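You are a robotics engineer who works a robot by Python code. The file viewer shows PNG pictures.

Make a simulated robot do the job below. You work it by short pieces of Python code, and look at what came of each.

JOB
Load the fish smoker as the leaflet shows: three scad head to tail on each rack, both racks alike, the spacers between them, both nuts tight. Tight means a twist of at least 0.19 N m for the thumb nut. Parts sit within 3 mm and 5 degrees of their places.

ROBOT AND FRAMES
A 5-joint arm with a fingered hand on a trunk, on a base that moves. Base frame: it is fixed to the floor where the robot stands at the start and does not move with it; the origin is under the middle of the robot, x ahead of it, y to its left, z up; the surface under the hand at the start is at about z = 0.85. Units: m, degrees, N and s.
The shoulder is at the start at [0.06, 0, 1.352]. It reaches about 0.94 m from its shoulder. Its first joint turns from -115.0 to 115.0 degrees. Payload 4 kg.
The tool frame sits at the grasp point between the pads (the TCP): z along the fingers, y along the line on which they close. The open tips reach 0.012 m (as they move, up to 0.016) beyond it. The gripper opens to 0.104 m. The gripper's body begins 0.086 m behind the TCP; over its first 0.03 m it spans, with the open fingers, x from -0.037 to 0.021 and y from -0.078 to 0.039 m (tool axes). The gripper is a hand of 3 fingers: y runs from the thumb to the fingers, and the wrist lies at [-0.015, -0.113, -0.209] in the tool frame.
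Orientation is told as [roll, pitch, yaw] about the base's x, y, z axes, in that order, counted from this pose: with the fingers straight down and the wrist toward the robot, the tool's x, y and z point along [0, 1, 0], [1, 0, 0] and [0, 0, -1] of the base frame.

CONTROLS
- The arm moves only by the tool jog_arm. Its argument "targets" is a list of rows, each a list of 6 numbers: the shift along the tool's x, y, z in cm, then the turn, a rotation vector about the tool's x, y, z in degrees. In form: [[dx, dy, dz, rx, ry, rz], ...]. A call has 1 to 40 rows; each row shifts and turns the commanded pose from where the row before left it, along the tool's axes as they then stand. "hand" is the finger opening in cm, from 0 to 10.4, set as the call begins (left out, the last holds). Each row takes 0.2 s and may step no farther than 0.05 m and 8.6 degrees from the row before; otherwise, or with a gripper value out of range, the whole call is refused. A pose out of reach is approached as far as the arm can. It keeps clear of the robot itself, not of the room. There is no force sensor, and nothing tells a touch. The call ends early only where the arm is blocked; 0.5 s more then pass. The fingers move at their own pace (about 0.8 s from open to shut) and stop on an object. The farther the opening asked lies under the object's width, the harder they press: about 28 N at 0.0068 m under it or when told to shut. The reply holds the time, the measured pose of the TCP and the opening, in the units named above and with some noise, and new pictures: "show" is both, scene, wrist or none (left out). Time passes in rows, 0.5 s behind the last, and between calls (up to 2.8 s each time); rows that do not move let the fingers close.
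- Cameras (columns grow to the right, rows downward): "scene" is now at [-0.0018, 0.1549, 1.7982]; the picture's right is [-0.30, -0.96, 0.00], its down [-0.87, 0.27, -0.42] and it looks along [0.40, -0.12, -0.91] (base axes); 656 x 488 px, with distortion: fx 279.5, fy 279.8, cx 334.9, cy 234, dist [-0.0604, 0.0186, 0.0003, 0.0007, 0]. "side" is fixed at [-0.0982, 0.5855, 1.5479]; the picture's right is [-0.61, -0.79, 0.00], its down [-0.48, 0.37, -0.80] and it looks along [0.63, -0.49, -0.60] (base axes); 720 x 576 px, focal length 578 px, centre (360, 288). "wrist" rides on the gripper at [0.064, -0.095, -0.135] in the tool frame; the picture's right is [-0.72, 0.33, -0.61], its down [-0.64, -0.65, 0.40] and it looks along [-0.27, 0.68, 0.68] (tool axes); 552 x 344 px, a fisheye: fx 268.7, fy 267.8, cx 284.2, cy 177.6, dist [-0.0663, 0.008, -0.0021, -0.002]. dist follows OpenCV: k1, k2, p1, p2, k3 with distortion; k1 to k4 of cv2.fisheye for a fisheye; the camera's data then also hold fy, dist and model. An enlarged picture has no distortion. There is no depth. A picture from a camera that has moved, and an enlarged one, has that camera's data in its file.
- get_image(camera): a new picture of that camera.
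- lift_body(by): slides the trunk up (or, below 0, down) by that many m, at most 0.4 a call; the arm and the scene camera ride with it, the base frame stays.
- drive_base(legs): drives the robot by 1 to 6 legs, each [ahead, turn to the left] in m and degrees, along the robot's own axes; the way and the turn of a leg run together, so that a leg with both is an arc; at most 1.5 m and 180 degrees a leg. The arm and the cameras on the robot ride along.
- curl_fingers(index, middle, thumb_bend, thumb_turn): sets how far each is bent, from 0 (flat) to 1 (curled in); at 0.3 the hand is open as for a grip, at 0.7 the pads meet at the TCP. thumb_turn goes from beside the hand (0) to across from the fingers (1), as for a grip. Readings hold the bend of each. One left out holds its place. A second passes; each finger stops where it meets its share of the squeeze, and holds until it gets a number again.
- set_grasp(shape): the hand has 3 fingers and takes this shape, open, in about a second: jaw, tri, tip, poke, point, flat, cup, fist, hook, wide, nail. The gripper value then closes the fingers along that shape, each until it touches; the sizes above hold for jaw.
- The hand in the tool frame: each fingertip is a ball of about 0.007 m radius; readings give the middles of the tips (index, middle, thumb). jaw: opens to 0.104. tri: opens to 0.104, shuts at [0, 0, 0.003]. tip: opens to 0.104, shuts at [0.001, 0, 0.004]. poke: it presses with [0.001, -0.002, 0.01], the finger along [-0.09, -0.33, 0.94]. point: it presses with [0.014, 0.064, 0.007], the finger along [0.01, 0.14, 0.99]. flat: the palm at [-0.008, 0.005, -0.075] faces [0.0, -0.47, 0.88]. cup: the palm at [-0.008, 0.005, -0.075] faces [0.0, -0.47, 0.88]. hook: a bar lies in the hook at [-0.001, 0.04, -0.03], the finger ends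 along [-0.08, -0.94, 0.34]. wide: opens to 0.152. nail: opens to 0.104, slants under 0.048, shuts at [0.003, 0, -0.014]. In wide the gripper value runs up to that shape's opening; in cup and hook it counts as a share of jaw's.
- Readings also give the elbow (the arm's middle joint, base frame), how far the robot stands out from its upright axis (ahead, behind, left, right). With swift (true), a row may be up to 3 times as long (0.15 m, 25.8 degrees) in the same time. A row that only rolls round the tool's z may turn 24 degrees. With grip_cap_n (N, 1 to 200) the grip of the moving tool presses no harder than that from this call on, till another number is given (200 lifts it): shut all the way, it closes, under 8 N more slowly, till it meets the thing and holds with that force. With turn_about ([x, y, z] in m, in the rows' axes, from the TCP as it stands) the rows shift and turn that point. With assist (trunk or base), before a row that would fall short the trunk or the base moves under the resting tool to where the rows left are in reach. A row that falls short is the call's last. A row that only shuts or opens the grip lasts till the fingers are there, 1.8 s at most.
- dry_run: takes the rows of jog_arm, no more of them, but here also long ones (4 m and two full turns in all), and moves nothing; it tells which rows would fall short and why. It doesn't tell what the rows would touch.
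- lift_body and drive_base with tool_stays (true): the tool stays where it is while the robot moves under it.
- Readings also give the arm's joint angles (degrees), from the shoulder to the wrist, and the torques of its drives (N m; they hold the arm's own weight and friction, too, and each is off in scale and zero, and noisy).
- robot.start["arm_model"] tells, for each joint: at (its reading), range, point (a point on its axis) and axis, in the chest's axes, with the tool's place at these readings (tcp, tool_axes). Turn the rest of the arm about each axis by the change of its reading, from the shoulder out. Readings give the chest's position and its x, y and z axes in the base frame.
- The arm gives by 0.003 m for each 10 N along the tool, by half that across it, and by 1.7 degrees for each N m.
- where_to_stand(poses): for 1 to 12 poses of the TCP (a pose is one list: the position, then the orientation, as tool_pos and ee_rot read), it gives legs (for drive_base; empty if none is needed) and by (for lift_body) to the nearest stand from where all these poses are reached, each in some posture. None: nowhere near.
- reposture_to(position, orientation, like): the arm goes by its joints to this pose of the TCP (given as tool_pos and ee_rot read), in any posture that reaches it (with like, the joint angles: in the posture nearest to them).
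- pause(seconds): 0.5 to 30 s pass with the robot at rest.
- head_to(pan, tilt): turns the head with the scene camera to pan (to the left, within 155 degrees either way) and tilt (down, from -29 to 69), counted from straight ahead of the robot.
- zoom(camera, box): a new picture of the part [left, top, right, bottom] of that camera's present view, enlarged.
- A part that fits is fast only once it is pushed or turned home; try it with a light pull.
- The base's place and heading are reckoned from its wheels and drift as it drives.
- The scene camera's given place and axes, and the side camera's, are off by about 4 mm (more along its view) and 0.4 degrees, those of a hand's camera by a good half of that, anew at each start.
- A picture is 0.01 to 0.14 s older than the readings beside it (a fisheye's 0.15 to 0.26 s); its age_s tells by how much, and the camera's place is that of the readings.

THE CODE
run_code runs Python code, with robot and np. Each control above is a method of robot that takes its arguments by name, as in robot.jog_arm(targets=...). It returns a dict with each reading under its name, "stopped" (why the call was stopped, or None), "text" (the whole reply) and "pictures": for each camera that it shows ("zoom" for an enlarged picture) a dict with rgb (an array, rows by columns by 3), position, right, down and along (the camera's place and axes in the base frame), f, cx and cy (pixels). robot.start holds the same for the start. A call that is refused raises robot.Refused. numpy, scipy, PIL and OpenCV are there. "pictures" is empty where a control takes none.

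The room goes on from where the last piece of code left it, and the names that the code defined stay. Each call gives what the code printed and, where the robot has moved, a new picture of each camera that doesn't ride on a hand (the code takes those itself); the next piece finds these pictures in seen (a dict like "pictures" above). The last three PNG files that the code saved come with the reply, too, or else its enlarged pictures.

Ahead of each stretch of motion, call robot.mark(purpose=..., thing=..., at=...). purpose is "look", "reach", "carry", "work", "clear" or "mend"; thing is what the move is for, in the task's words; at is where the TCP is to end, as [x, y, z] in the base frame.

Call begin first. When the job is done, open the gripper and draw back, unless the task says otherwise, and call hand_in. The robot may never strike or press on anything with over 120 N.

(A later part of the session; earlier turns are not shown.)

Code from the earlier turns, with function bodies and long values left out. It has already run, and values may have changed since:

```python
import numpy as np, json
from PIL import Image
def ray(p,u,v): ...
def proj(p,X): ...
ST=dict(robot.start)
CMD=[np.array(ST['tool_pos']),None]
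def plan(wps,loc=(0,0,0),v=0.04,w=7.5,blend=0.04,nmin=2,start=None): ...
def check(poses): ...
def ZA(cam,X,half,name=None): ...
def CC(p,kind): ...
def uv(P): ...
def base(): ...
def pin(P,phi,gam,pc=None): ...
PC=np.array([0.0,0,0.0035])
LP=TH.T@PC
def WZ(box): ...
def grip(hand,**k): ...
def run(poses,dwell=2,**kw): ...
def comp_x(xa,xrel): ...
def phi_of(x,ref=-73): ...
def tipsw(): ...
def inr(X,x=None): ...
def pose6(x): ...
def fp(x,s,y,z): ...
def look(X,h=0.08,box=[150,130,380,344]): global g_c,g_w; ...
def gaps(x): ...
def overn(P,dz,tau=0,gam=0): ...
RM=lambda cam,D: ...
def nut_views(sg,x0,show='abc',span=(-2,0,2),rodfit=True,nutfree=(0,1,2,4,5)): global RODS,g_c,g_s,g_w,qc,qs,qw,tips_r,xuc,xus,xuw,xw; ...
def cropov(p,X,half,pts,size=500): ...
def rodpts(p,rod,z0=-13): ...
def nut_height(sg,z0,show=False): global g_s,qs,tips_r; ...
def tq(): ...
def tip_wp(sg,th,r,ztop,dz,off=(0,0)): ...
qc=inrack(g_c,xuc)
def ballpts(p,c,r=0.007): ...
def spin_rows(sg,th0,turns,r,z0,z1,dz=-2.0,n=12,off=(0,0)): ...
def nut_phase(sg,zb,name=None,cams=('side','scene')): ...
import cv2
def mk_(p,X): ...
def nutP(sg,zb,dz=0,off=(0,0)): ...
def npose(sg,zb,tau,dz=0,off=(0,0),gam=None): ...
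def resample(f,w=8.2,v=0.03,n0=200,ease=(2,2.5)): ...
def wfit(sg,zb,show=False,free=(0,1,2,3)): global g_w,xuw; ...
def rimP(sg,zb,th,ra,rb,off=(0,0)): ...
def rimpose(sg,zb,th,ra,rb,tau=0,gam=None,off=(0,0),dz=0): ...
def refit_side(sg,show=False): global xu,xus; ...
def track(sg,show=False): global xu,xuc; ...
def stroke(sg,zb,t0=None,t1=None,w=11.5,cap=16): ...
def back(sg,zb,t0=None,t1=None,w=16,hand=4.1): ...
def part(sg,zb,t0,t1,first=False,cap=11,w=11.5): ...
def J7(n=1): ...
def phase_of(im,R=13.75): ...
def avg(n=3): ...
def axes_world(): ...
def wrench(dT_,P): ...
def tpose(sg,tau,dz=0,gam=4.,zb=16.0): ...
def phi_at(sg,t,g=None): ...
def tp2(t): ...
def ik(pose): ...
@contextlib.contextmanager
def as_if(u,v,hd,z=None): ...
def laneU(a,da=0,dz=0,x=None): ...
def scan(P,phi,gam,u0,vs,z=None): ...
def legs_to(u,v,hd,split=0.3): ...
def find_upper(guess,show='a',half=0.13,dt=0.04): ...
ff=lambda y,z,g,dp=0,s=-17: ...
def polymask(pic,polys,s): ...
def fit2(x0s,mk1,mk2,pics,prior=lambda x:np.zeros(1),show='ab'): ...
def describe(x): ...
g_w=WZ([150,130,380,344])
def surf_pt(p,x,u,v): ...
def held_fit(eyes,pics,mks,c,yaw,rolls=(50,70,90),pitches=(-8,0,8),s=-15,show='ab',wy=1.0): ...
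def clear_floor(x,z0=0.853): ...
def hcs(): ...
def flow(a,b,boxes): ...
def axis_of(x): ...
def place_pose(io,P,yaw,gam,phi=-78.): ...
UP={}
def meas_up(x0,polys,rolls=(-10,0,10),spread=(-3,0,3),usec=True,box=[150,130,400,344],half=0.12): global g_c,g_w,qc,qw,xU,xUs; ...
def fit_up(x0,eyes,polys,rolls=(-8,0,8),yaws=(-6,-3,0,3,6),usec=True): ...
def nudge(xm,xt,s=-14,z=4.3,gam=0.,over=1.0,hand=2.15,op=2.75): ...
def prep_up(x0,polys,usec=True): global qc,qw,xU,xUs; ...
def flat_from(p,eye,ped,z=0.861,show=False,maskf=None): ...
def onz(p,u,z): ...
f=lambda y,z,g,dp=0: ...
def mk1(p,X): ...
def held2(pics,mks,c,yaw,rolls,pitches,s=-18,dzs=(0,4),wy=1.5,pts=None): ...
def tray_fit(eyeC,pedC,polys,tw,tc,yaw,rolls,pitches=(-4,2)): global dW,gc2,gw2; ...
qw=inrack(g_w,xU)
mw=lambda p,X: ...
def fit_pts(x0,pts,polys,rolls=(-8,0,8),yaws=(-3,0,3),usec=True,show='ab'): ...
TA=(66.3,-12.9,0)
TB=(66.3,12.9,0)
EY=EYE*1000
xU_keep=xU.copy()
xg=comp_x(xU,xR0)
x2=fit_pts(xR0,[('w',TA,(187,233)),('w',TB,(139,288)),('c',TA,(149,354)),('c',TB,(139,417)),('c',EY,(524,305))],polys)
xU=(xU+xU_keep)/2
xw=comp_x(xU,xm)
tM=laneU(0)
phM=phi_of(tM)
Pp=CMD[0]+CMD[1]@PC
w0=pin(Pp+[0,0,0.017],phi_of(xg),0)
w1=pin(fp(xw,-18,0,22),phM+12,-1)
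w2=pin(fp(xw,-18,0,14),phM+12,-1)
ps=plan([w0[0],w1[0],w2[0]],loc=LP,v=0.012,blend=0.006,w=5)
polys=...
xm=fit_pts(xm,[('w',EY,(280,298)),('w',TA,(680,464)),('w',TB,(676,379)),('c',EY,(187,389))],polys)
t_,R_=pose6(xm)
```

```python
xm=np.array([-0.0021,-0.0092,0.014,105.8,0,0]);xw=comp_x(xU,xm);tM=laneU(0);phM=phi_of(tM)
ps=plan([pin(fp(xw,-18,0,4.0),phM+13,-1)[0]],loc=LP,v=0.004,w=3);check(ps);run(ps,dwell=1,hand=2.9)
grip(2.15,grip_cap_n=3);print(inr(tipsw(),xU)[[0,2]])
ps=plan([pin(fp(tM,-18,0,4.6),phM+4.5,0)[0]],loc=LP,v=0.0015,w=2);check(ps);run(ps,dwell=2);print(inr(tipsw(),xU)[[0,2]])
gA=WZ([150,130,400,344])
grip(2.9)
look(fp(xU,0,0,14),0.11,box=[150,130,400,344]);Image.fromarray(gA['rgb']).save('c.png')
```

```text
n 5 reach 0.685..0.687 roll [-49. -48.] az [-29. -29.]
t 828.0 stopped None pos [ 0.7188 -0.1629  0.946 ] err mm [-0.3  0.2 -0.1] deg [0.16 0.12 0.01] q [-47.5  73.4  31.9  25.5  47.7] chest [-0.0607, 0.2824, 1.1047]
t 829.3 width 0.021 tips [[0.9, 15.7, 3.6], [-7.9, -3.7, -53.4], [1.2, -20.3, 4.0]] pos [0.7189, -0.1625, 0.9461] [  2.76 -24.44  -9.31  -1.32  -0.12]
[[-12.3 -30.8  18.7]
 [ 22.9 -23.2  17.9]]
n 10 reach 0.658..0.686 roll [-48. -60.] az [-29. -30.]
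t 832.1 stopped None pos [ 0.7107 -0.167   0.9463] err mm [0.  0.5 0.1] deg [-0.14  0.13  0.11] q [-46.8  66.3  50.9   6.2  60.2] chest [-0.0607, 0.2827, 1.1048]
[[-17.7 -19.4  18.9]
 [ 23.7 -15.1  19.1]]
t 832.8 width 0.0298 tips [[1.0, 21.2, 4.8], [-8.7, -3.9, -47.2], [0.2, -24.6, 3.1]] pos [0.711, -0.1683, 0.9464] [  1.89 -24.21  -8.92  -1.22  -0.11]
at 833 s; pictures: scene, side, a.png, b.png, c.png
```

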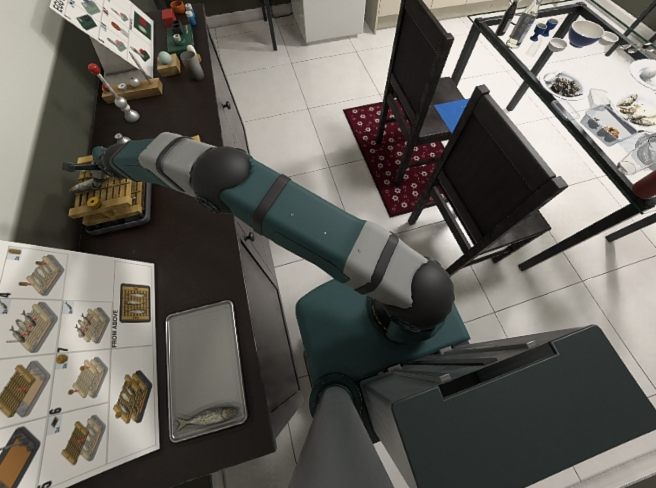

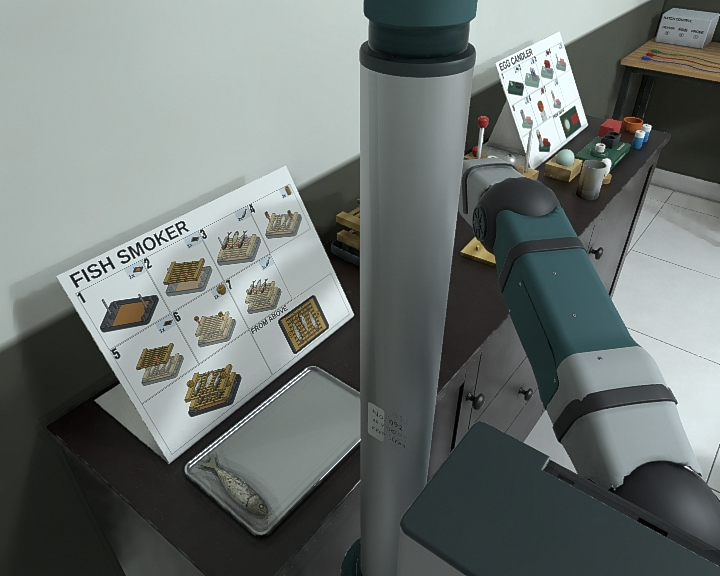

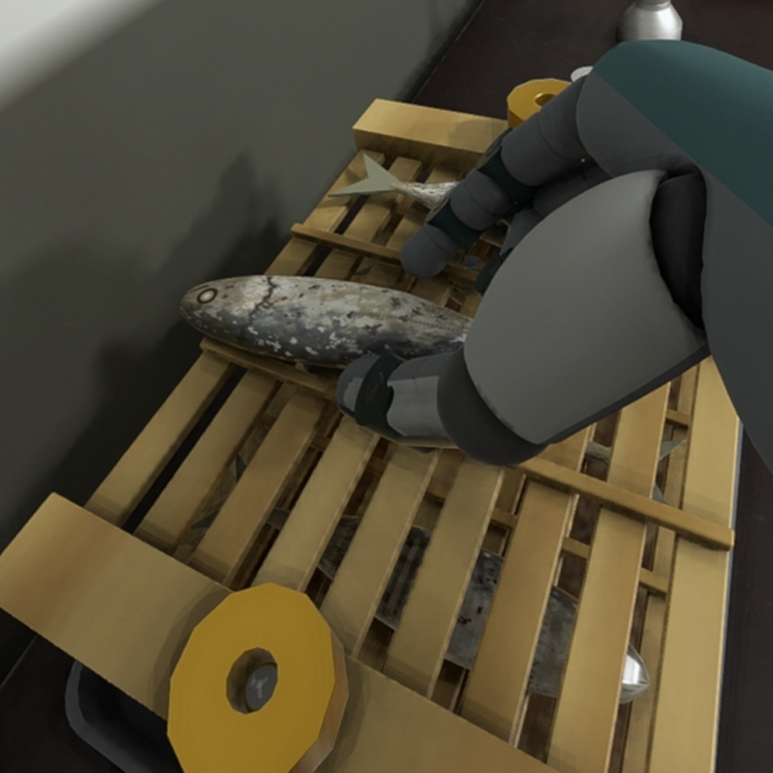

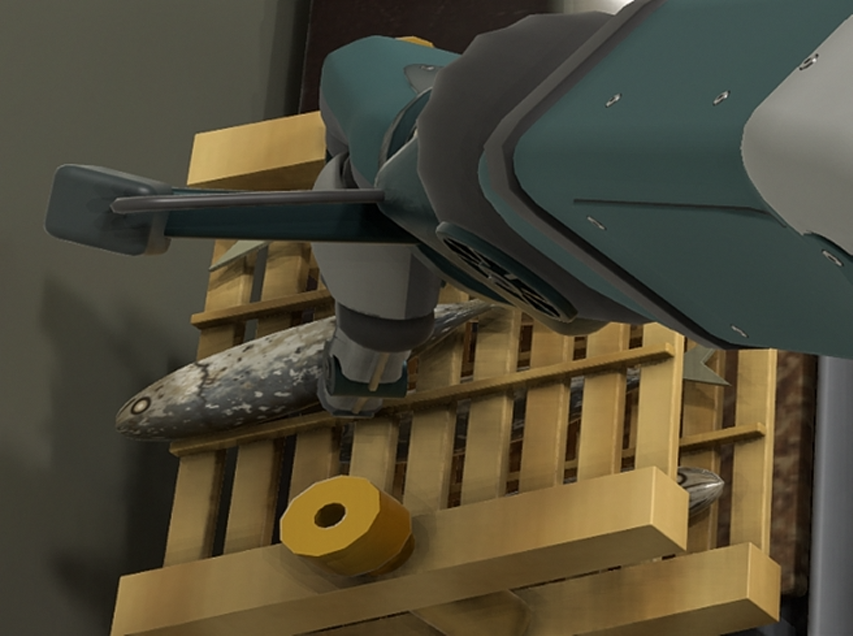

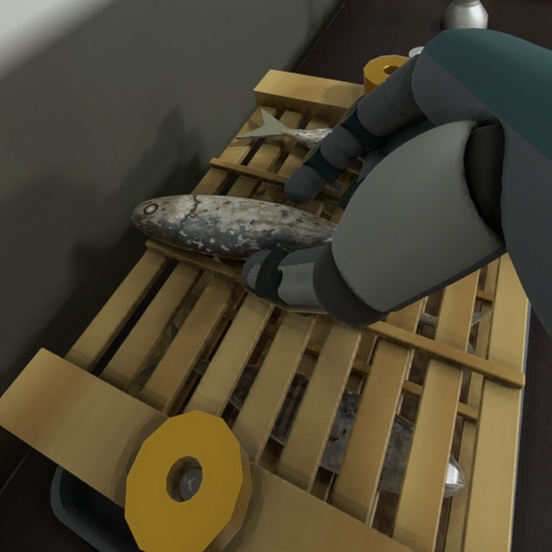

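```python
polys=[[[45,160],[170,185],[315,185],[320,35],[853,0],[853,360],[730,350],[660,325],[560,330],[440,280],[435,335],[410,350],[405,415],[320,415],[325,340],[335,310],[312,245],[160,258],[45,235]]]
UP.pop(0);xg0=np.array([0.002,-0.022,0.014,106,0,0]);prep_up(xg0,polys)
xm=fit_pts(xg0,[('w',EY,(206,296)),('c',EY,(140,405))],polys,yaws=(-10,-5,0,5,10));UP[0]=xm
for X,u in((TA,(362,153)),(TB,(327,195))): print(np.round(1000*onz(qw,np.array(u)/1.4,0.014),1),np.round(1000*fp(UP[-50],*X),1))
t_,R_=pose6(xm);print(inr(tipsw(),xU),(inr(tipsw(),xU)[[0,2]]-t_*1000)@R_)
gz=WZ([260,180,340,260]);Image.fromarray(cv2.convertScaleAbs(gz['rgb'],alpha=2.2)).save('c.png')
```

```text
rack 1128 [   0.6952   -0.1706    0.9253 -258.7573    0.       -0.    ] n [116] med 0.12 score 80 {}
scene rack 1063 [   0.6978   -0.1706    0.9253 -258.5828    0.       -0.    ] n [143] med 0.20 score 78 {}
50 [  1.3 -22.4  14.2] [105.1  -8.8   0.5]
50 [  1.3 -22.5  14.3] [105.3 -10.7   0.3]
48 [  1.4 -22.4  14.1] [104.9  -7.1   0.6]
fish [  0.0014  -0.0224   0.0142 105.0994  -9.611    0.5062] n [48, 50] med 0.22 score 51
a,b,z [  1.4 -22.4  14.2] yaw,roll,pitch [105.1  -9.6   0.5]
[-64.7 -65.6  14. ] [-65.6 -66.1  14.3]
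[-39.4 -66.5  14. ] [-39.8 -67.1  13.4]
[[-20.7 -21.7  18.3]
 [  0.5  24.7  46.9]
 [ 24.8 -16.1  18.9]] [[  6.4024  20.1595   7.6271]
 [ -0.0149 -24.6867   0.5842]]
at 833 s; pictures: a.png, b.png, c.png
```

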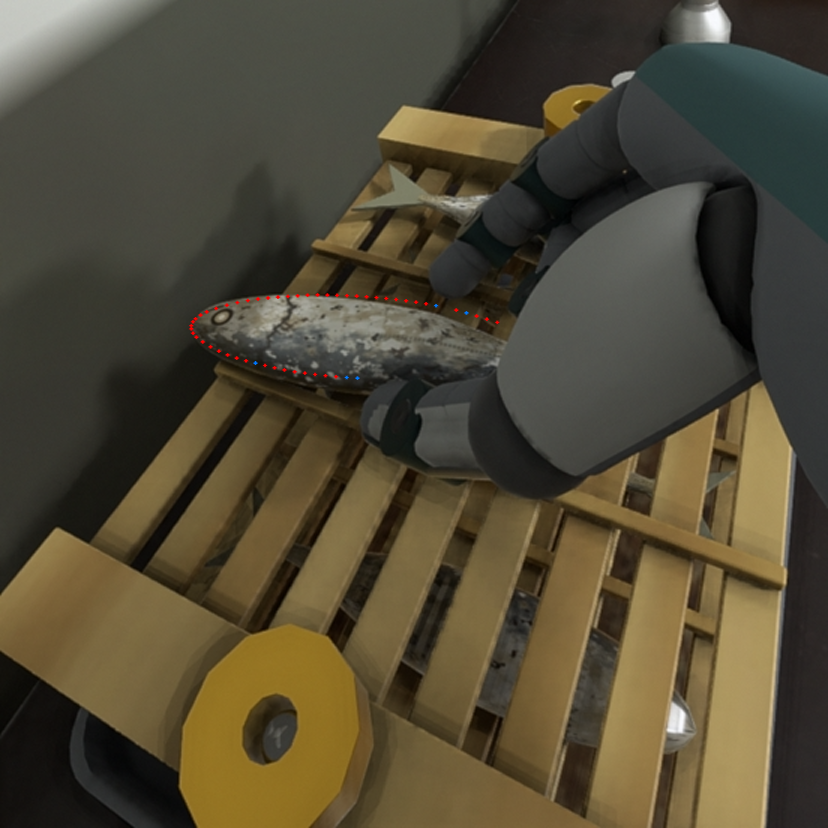

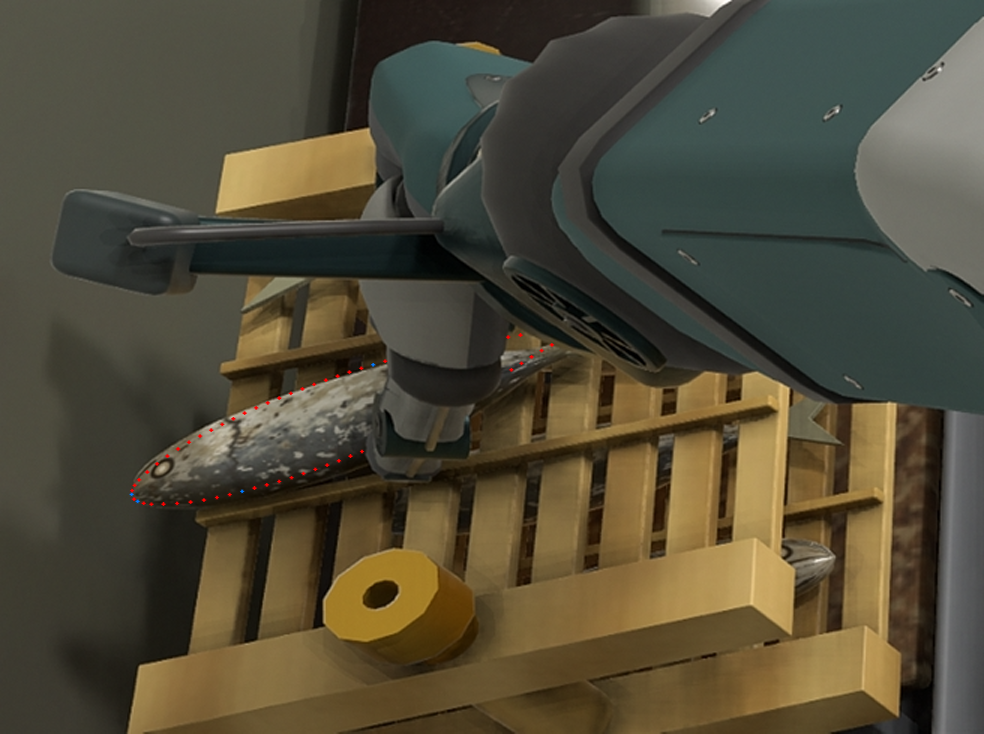

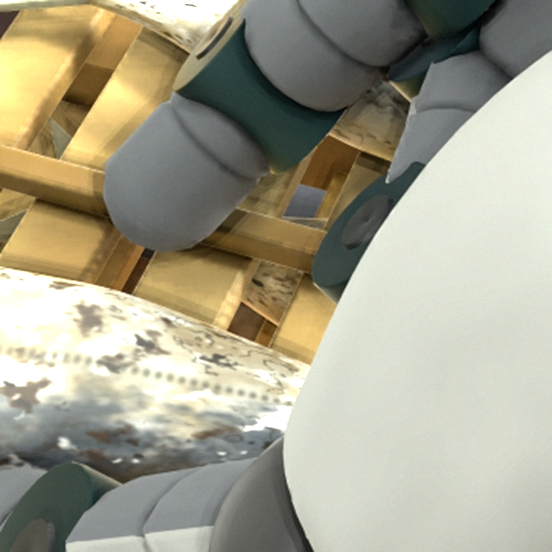

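```python
xm=fit_pts(np.array([0.005,-0.022,0.014,99,0,0]),[('w',EY,(206,296)),('c',EY,(140,405))],polys,yaws=(-6,-3,0,3,6),rolls=(-4,4));UP[0]=xm
def on_tool_x(p,u,xv):
    d=ray(p,*u);d=d[1] if isinstance(d,tuple) else d;d=CMD[1].T@np.array(d).reshape(3);o=CMD[1].T@(p['position']-CMD[0]);return o+d*(xv-o[0])/d[0]
for u in((364,222),(315,280),(420,70)):
    for xv in(-0.001,-0.003): q=on_tool_x(gz,u,xv);print(u,np.round(q*1000,1),inr(CMD[0]+CMD[1]@np.r_[-0.009,q[1:]],xU))
print(proj(gz,tipsw()))
```

```text
60 [  6.8 -21.1  14.3] [98.2  7.3  0.8]
60 [  7.  -20.8  14.2] [98.4  4.9  1.3]
59 [  6.9 -20.8  14.2] [98.3  6.4  1.2]
fish [ 0.0067 -0.0209  0.0142 98.4864  6.5032  1.1498] n [49, 60] med 0.19 score 60
a,b,z [  6.7 -20.9  14.2] yaw,roll,pitch [98.5  6.5  1.1]
(364, 222) [ -1.   -0.1 -35. ] [-2.5 15.7 38.3]
(364, 222) [ -3.    2.8 -31.9] [-5.2 13.3 36.2]
(315, 280) [ -1.   -4.9 -30.6] [ 2.5 13.  35.3]
(315, 280) [ -3.   -2.2 -27.4] [ 0.  10.4 33.1]
(420, 70) [ -1.   18.3 -35.9] [-21.   14.8  39. ]
(420, 70) [ -3.   21.8 -32.9] [-24.2  12.4  36.9]
[[149.4354 178.9041]
 [522.6508 266.9809]
 [  0.2645 546.3678]]
at 833 s; pictures: a.png, b.png
```

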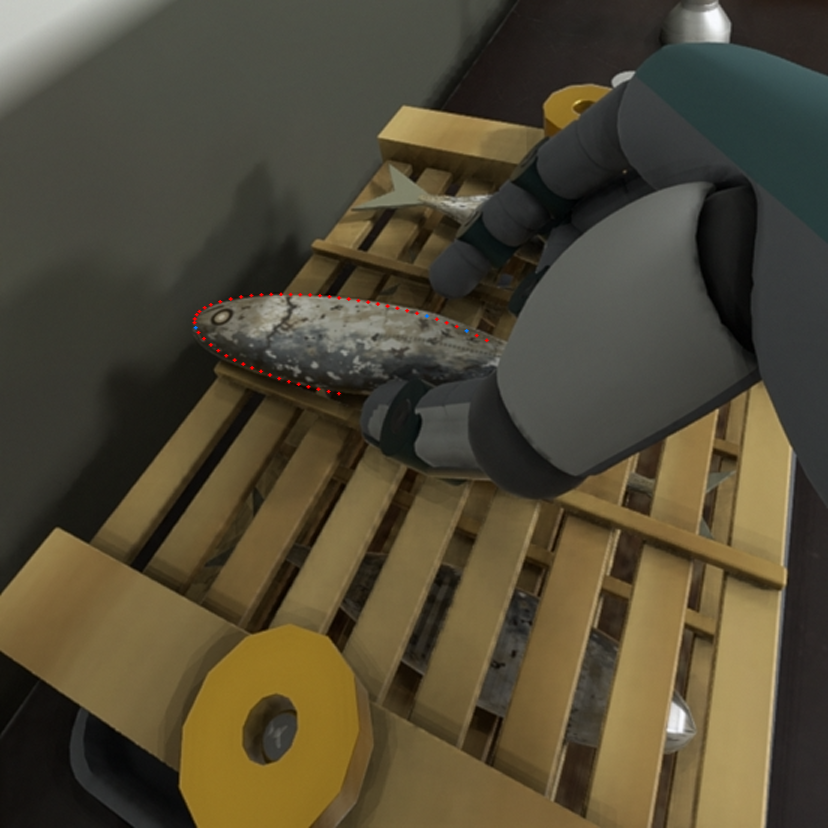

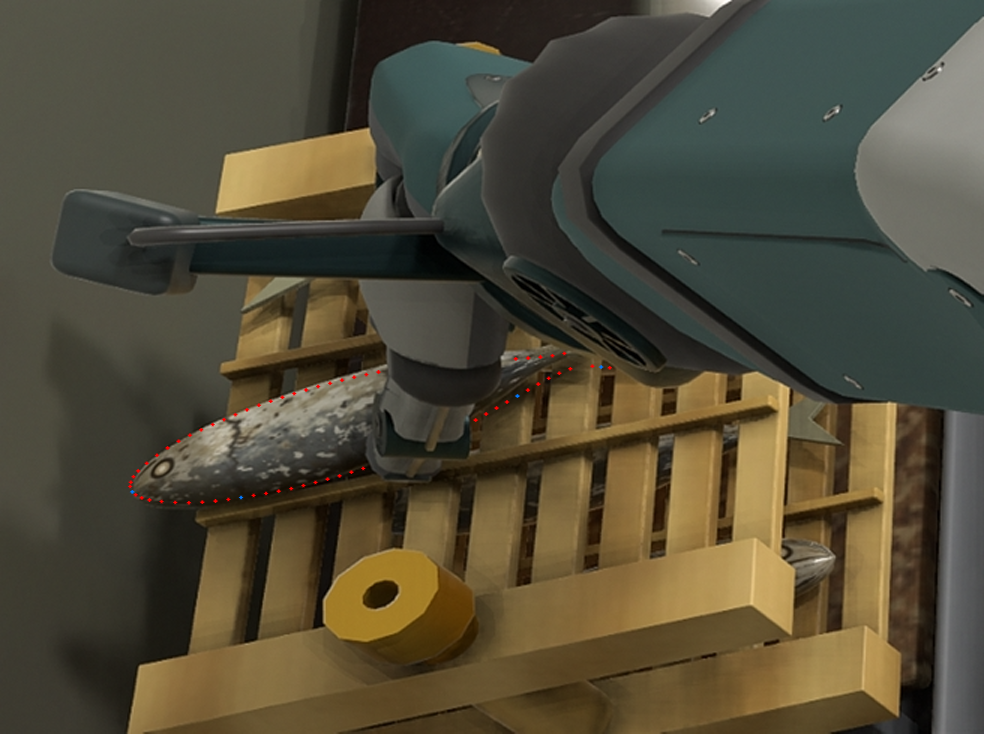

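```python
xm=np.array([0.0068,-0.021,0.014,98.3,0,0]);UP[0]=xm
pw=lambda a,b,z,dp=4.5,g=-1:pin(fp(xU,a,b,z),phM+dp,g)
print(inr(CMD[0]+CMD[1]@PC,xU),pw(8.5,-44.5,20.3)[1:],pw(0,-68,16.5,3,0)[1:],pw(0,-45,16.5,3,0)[1:])
robot.mark(purpose='mend',thing='scad in the middle lane of the upper rack',at=[float(a) for a in fp(xU,-3.5,-44.5,20)])
ps=plan([pw(4,-18,23)[0],pw(8.5,-32,23)[0],pw(8.5,-44.5,20.5)[0]],loc=LP,v=0.006,blend=0.003)
ps+=plan([pw(-1.5,-44.5,20.2)[0]],loc=LP,v=0.002,start=ps[-1]);check(ps);run(ps,dwell=2);print(inr(tipsw(),xU),ST['joint torques'])
look(fp(xU,0,0,14),0.11,box=[150,130,400,344])
```

```text
[  0.3 -18.3  18.5] (51.13861034295209, {'az': np.float64(-28.374566874733738), 'roll': np.float64(-63.30575497323321), 'lat': np.float64(-1.4372384880509767e-15), 'reach': np.float64(0.6646128356249589)}) (55.504571356058136, {'az': np.float64(-27.84175259536766), 'roll': np.float64(-67.5333842843964), 'lat': np.float64(2.0855051260017077e-14), 'reach': np.float64(0.6832534464984207)}) (52.873278771723776, {'az': np.float64(-28.788744674736265), 'roll': np.float64(-65.50716110204044), 'lat': np.float64(-8.216615878001859e-17), 'reach': np.float64(0.6687066332457166)})
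n 15 reach 0.652..0.673 roll [-61. -62.] az [-30. -29.]
t 836.3 stopped None pos [ 0.7363 -0.1653  0.947 ] err mm [-0.3 -1.2 -0.8] deg [ 0.1  -0.34 -0.09] q [-47.8  71.2  43.1   5.6  62.5] chest [-0.0606, 0.2823, 1.1048]
[[-22.6 -46.1  19.8]
 [ -0.9   0.1  46.1]
 [ 20.4 -41.5  20.1]] [0.48, -24.22, -0.11, -8.87, 0.19, -1.07, -0.12]
at 836 s; pictures: scene, side, a.png, b.png
```

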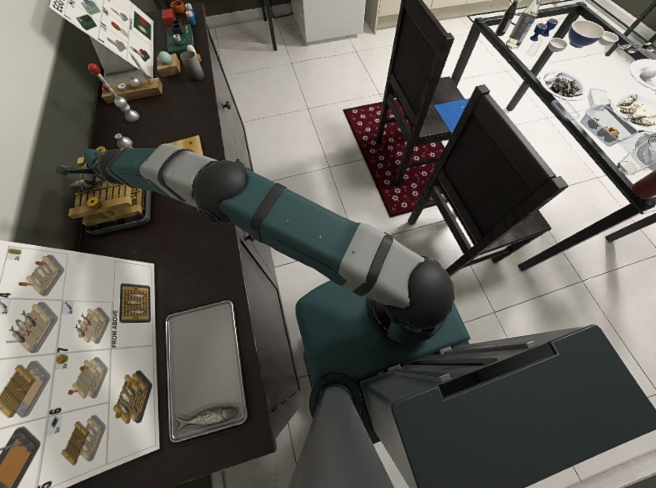

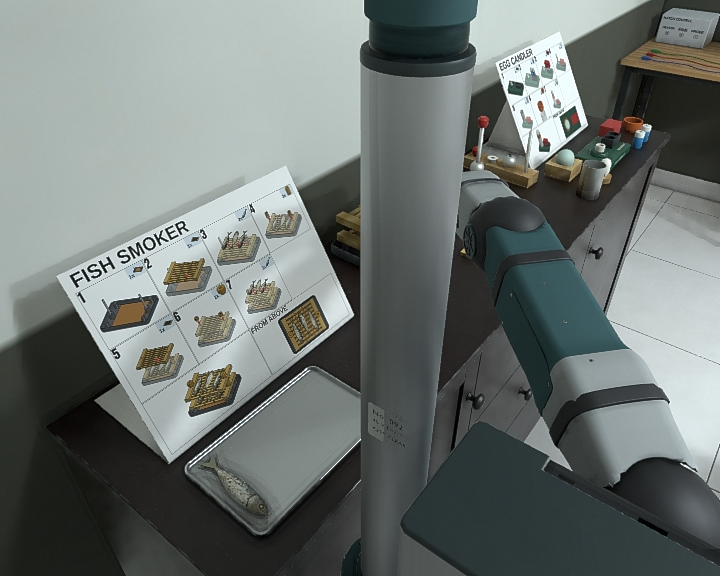

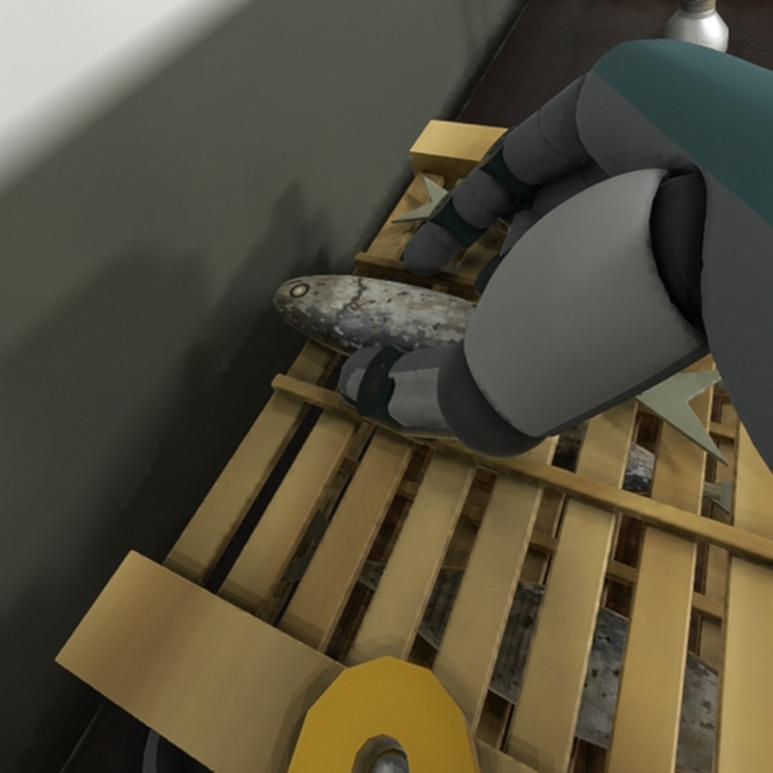

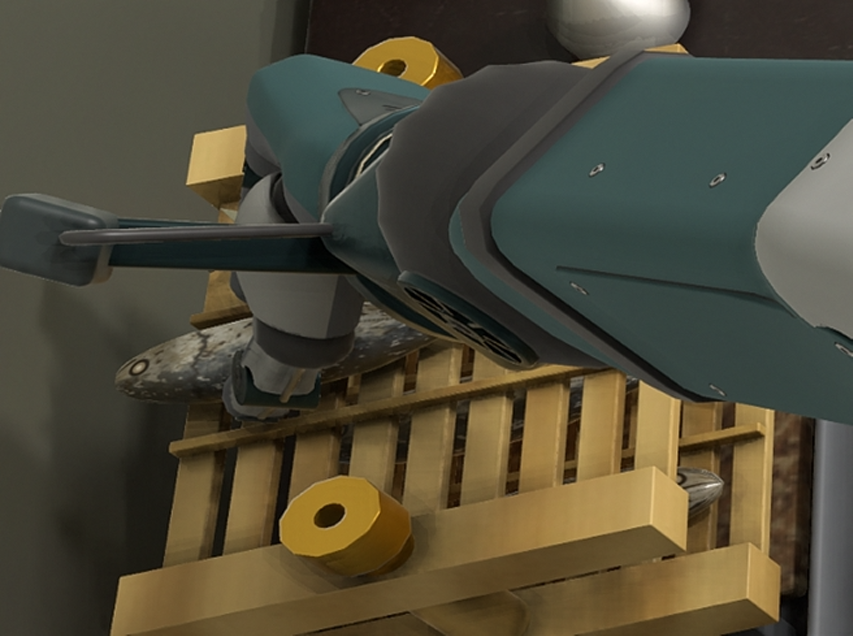

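```python
polys=[[[0,190],[120,212],[240,210],[245,55],[853,45],[853,425],[710,408],[600,370],[500,370],[365,300],[355,355],[322,370],[318,418],[222,418],[228,355],[250,320],[232,275],[110,288],[0,275]]]
UP.pop(0);xg0=np.array([0.0,-0.021,0.014,93,0,0]);prep_up(xg0,polys)
xm=fit_pts(xg0,[('w',EY,(299,289)),('w',TA,(728,464)),('c',EY,(138,367))],polys,yaws=(-3,0,3),rolls=(-4,4));UP[0]=xm
t_,R_=pose6(xm);print(inr(tipsw(),xU),(inr(tipsw(),xU)[[0,2]]-t_*1000)@R_)
```

```text
rack 843 [   0.6954   -0.1707    0.9256 -258.4347    0.       -0.    ] n [84] med 0.09 score 61 {}
scene rack 959 [   0.6978   -0.1705    0.9253 -258.5629    0.       -0.    ] n [132] med 0.21 score 71 {}
55 [ -0.7 -23.   13.9] [90.2 -2.   0.6]
54 [ -0.7 -23.   13.9] [90.3 -1.8  0.6]
54 [ -0.7 -23.   13.9] [90.3 -1.8  0.6]
fish [-0.0007 -0.023   0.0139 90.1676 -2.2239  0.5114] n [55, 38] med 0.18 score 54
a,b,z [ -0.7 -23.   13.9] yaw,roll,pitch [90.2 -2.2  0.5]
[[-22.7 -45.8  19.5]
 [ -0.8   0.3  45.8]
 [ 20.3 -41.4  19.8]] [[-22.7827  21.8446   6.2093]
 [-18.5039 -21.1481   4.8781]]
at 836 s; pictures: a.png, b.png
```

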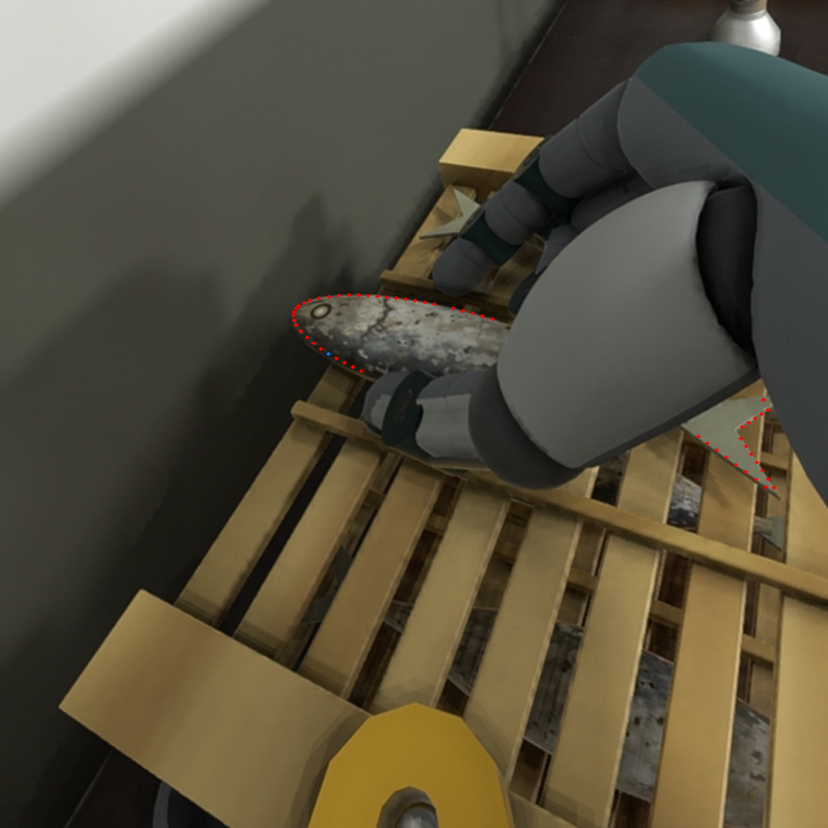

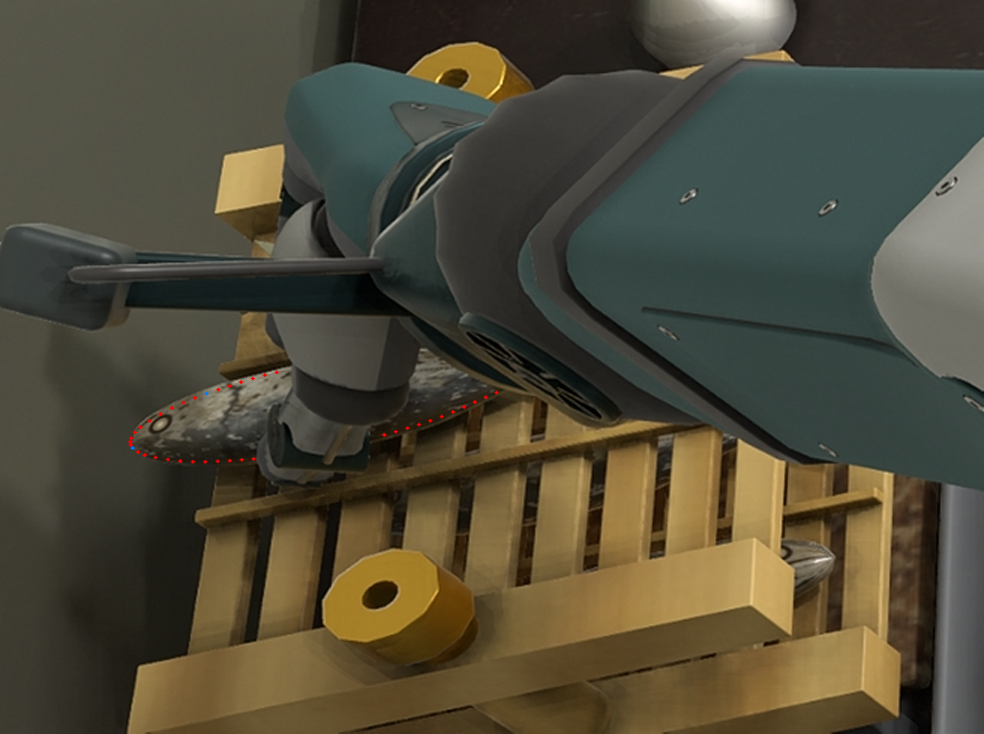

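```python
robot.mark(purpose='mend',thing='scad in the middle lane of the upper rack',at=[float(a) for a in fp(xU,0,-35,19)])
ps=plan([pw(-0.4,-59,19.3,2.5,0)[0]],loc=LP,v=0.005);check(ps);print(pw(-0.4,-59,19.3,2.5,0)[1]);run(ps,dwell=0)
grip(2.35,grip_cap_n=2);print(inr(tipsw(),xU)[[0,2]]);gA=WZ([150,130,400,344])
ps=plan([pw(0.2,-39,19.3,2.0,0)[0]],loc=LP,v=0.003);check(ps);run(ps,dwell=2);print(inr(tipsw(),xU),ST['joint torques'])
look(fp(xU,0,0,14),0.11,box=[150,130,400,344]);Image.fromarray(gA['rgb']).save('c.png')
```

```text
n 5 reach 0.673..0.675 roll [-63. -68.] az [-29. -28.]
55.92262915609193
t 837.9 stopped None pos [ 0.7491 -0.1607  0.9463] err mm [-1.4 -0.7 -0.6] deg [-0.05 -0.2   0.01] q [-48.4  73.6  41.3   1.4  67.8] chest [-0.0606, 0.2824, 1.1048]
t 839.2 width 0.0227 tips [[-0.2, 19.3, 4.2], [-8.3, -4.5, -48.1], [-0.1, -17.7, 3.3]] pos [0.7491, -0.1608, 0.946] [  0.83 -24.93  -9.29  -1.09  -0.1 ]
[[-19.7 -60.3  18.7]
 [ 17.3 -58.   19.3]]
n 9 reach 0.660..0.675 roll [-68. -67.] az [-28. -29.]
t 841.5 stopped None pos [ 0.7295 -0.1651  0.947 ] err mm [-1.3 -1.7  0.1] deg [-0.02  0.08  0.11] q [-47.7  69.1  49.6  -1.4  67.1] chest [-0.0605, 0.2824, 1.1048]
[[-19.6 -41.2  20.7]
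 [  2.3   7.5  40.3]
 [ 20.4 -37.4  20. ]] [0.75, -24.11, -0.11, -9.47, 0.18, -1.03, -0.13]
at 842 s; pictures: scene, side, a.png, b.png, c.png
```

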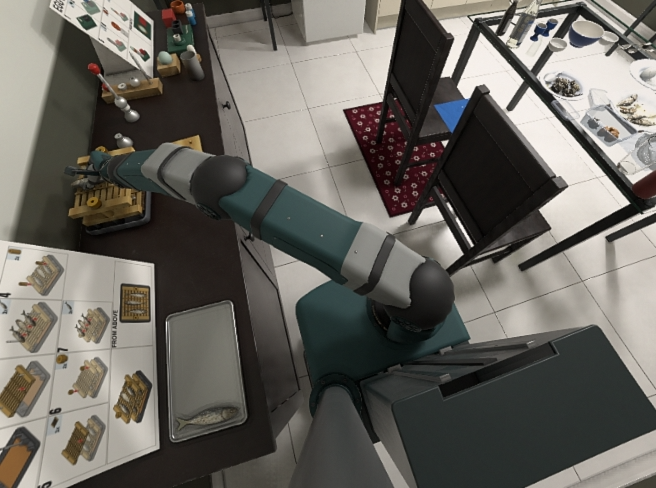

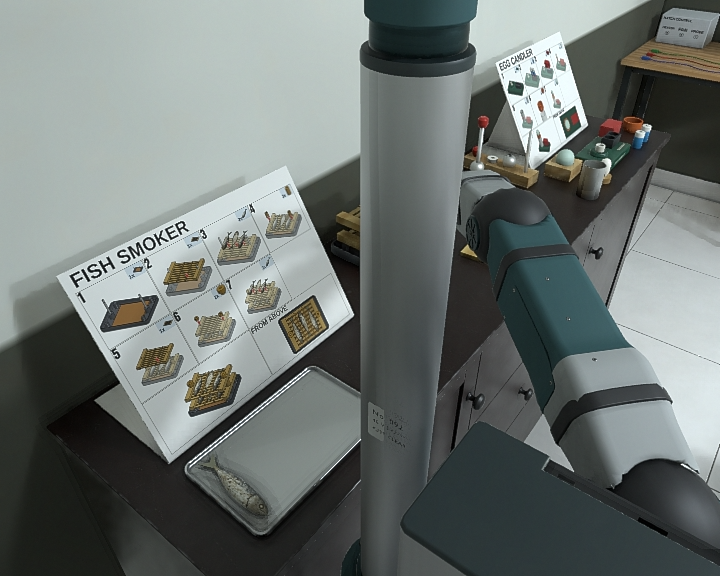

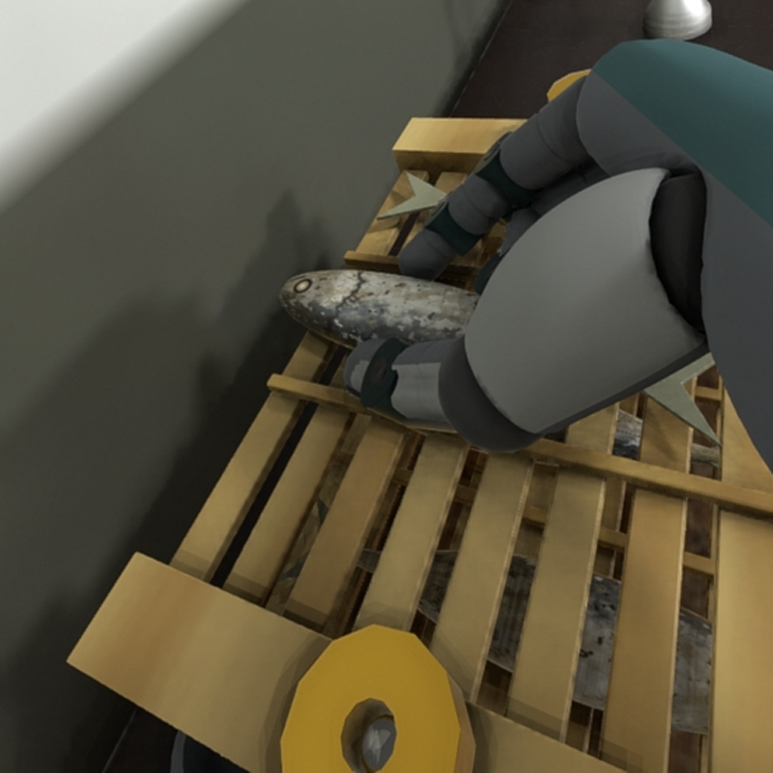

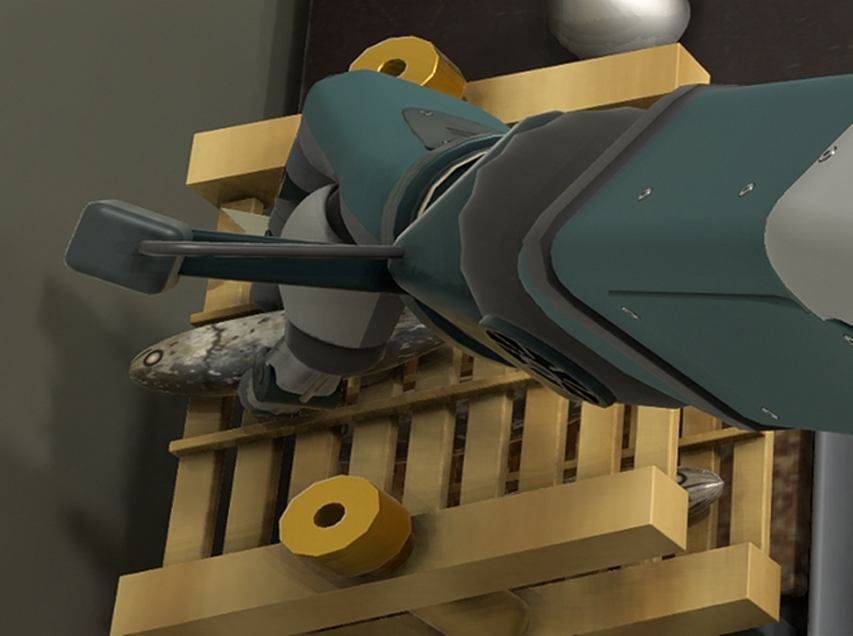

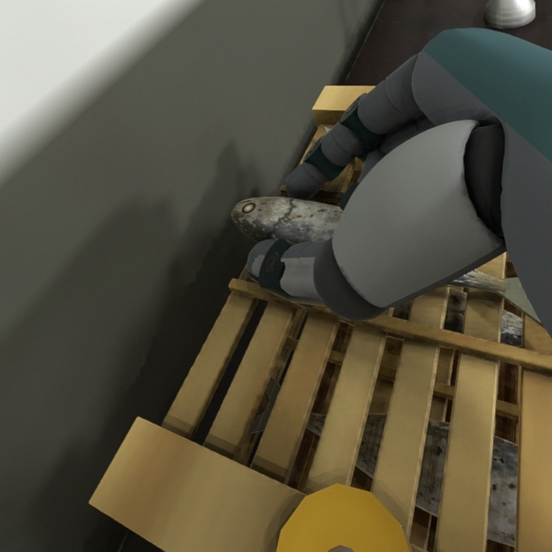

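```python
polys=[[[65,195],[180,225],[270,228],[300,70],[853,70],[853,435],[680,415],[600,410],[420,325],[385,365],[345,380],[338,420],[238,420],[243,365],[280,335],[280,292],[170,297],[65,268]]]
UP.pop(0);xg0=np.array([0.0,-0.018,0.014,90,0,0]);prep_up(xg0,polys)
xm=fit_pts(xg0,[('w',EY,(303,285)),('w',TA,(721,445)),('c',EY,(153,357))],polys,yaws=(-3,0,3),rolls=(-4,4));UP[0]=xm
t_,R_=pose6(xm);print(inr(tipsw(),xU),(inr(tipsw(),xU)[[0,2]]-t_*1000)@R_)
print(uv(fp(xU,0,-93,16)))
for dv in(0,0.025,0.05):
  with as_if(base()[0],base()[1]-dv,base()[2]):
    print(dv,[(dp,g,round(pw(0,-92,16.3,dp,g)[1]),round(float(pw(0,-92,16.3,dp,g)[2]['reach']),3)) for dp,g in((3,0),(5,0),(7,0),(10,0),(13,0))])
```

```text
rack 929 [   0.6954   -0.1706    0.9257 -258.5627    0.       -0.    ] n [89] med 0.11 score 65 {}
scene rack 1150 [   0.698    -0.1707    0.9253 -258.5717    0.       -0.    ] n [140] med 0.19 score 82 {}
48 [ -0.  -19.8  14. ] [85.7 -0.1 -0. ]
48 [ -0.  -19.8  14. ] [85.8  0.1 -0. ]
47 [ -0.  -19.8  14. ] [85.7 -0.4 -0.1]
fish [-0.     -0.0198  0.014  85.6885 -0.2387 -0.0352] n [43, 35] med 0.16 score 47
a,b,z [ -0.  -19.8  14. ] yaw,roll,pitch [85.7 -0.2 -0. ]
[[-19.6 -41.2  20.6]
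 [  2.1   7.5  40.3]
 [ 20.3 -37.4  19.9]] [[-22.8378  17.8638   6.6812]
 [-16.0494 -21.6343   5.8125]]
[ 0.7234 -0.3443]
0 [(3, 0, 58, 0.698), (5, 0, 53, 0.706), (7, 0, 48, 0.714), (10, 0, 42, 0.726), (13, 0, 37, 0.736)]
0.025 [(3, 0, 63, 0.678), (5, 0, 56, 0.686), (7, 0, 51, 0.694), (10, 0, 44, 0.706), (13, 0, 39, 0.717)]
0.05 [(3, 0, 68, 0.66), (5, 0, 60, 0.666), (7, 0, 54, 0.674), (10, 0, 47, 0.686), (13, 0, 41, 0.697)]
at 842 s; pictures: a.png, b.png
```

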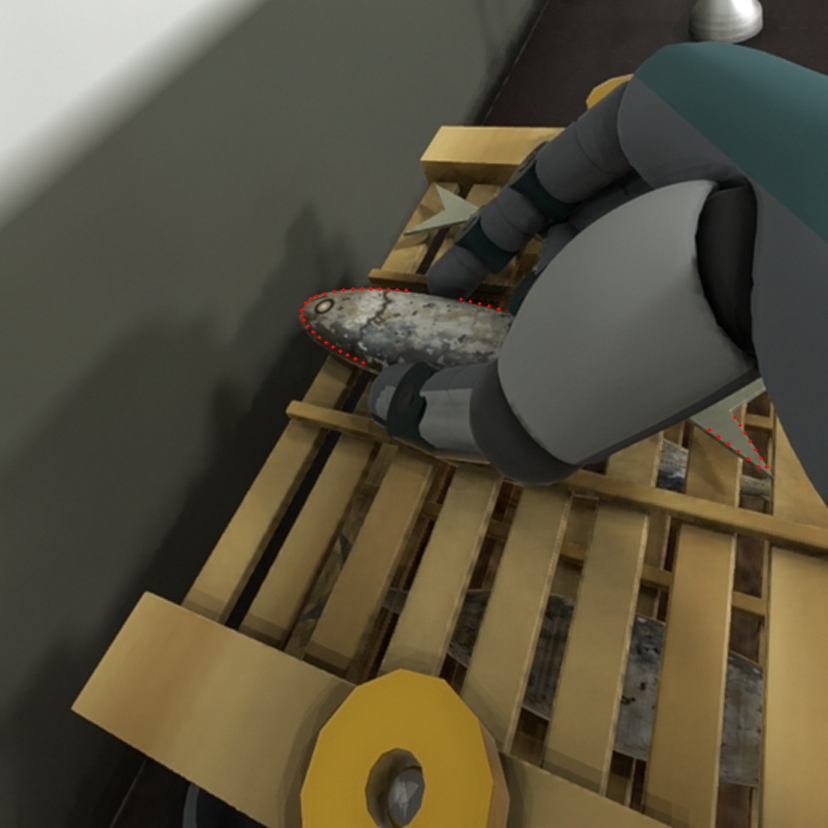

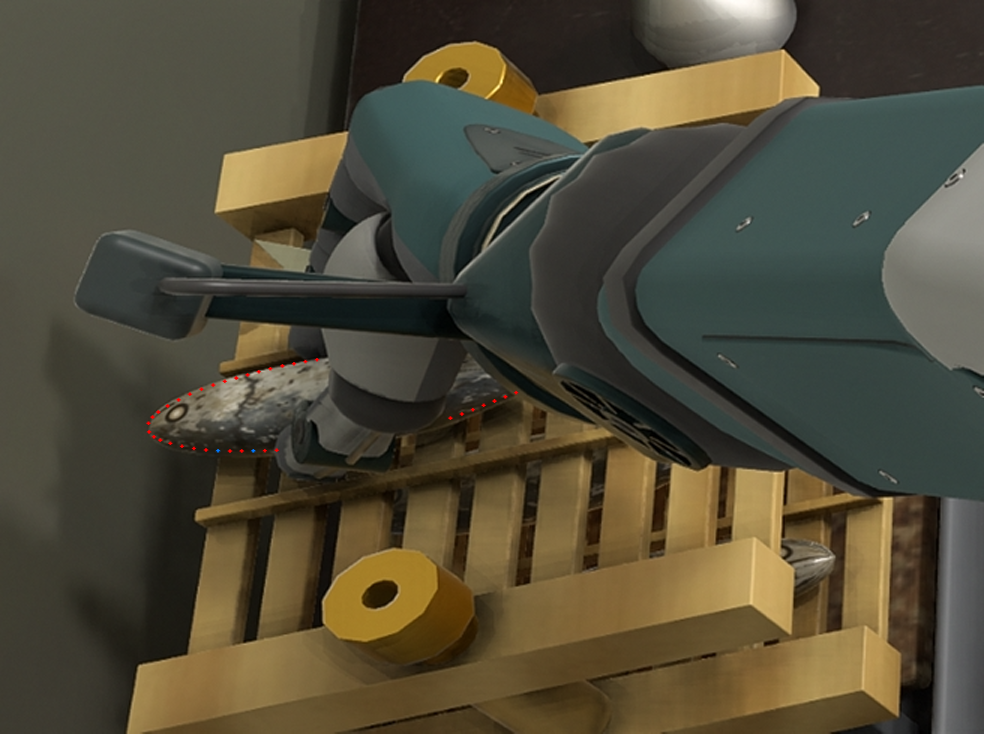

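```python
def tri2(p1,u1,p2,u2):
    A=np.zeros((3,3));b=np.zeros(3);L=[]
    for p,u in((p1,u1),(p2,u2)):
        d=ray(p,*u);d=np.array(d[1] if isinstance(d,tuple) else d).reshape(3);d/=np.linalg.norm(d);M=np.eye(3)-np.outer(d,d);A+=M;b+=M@p['position'];L.append((M,p['position']))
    X=np.linalg.solve(A,b);return np.round(1000*X,1),round(1000*np.linalg.norm(L[0][0]@(X-L[0][1])),2)
print('eye',tri2(qw,np.array([303,285])/1.4,qc,np.array([153,357])/1.3),np.round(1000*fp(xm,*EY),1),qw['position'],qc['position'])
print({k:ST[k] for k in('width','bend','fingertips')})
a1=CC(ZA('scene',fp(xU,5,-35,16),0.05),'scene');Image.fromarray(cv2.convertScaleAbs(a1['rgb'],alpha=1.6)).save('a.png')
a2=WZ([225,185,325,285]);Image.fromarray(cv2.convertScaleAbs(a2['rgb'],alpha=1.6)).save('b.png')
```

```text
eye (array([ -1.7, -72.6,  20.5]), np.float64(0.02)) [ -3.1 -74.2  19. ] [0.0915 0.0406 0.1512] [0.5999 0.4993 0.6235]
{'width': 0.0239, 'bend': [0.6, 0.93, 0.61, 1.0], 'fingertips': [[0.002, 0.0199, 0.0039], [-0.0094, -0.0037, -0.0466], [0.0001, -0.0202, 0.0024]]}
at 842 s; pictures: a.png, b.png
```

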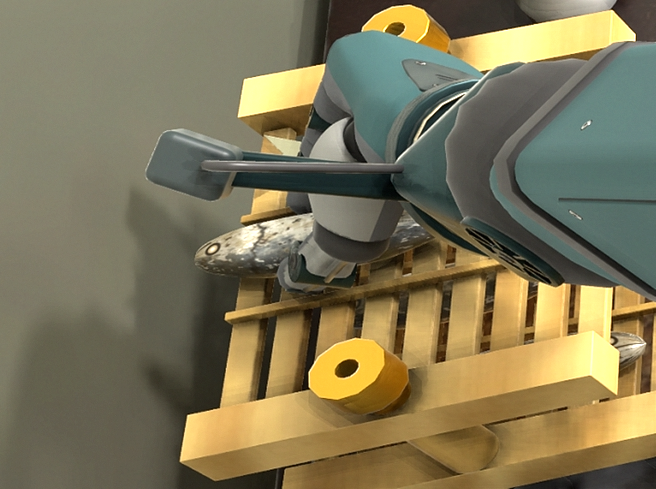

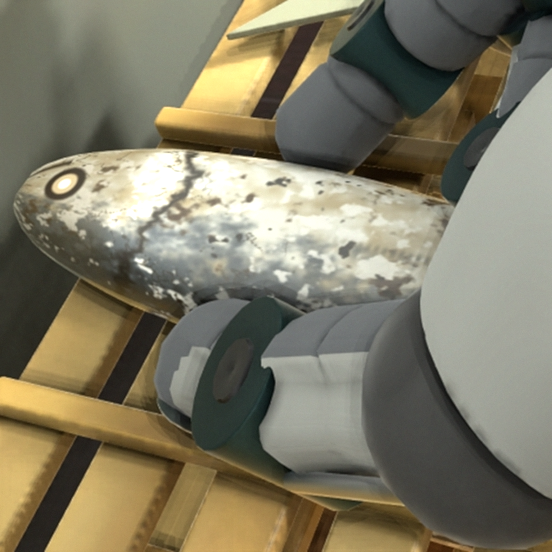

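```python
gA=g_w
grip(3.0,grip_cap_n=8)
look(fp(xU,0,0,14),0.11,box=[150,130,400,344]);print(flow(gA,g_w,[(205,195,240,222),(240,200,290,235),(470,275,505,305),(130,330,200,400)]))
Image.fromarray(np.hstack([gA['rgb'],g_w['rgb']])).save('c.png')
```

```text
t 842.1 width 0.0292 tips [[1.2, 21.5, 4.2], [-9.4, -3.7, -46.6], [0.6, -22.5, 2.8]] pos [0.7294, -0.1651, 0.9473] [  0.42 -24.47  -8.5   -1.05  -0.08]
[(np.float32(-0.09), np.float32(0.99), 1.0), (np.float32(-0.06), np.float32(0.97), 1.0), (np.float32(-0.54), np.float32(-0.2), 0.96), (np.float32(-0.04), np.float32(-0.06), 1.0)]
at 842 s; pictures: scene, side, a.png, b.png, c.png
```

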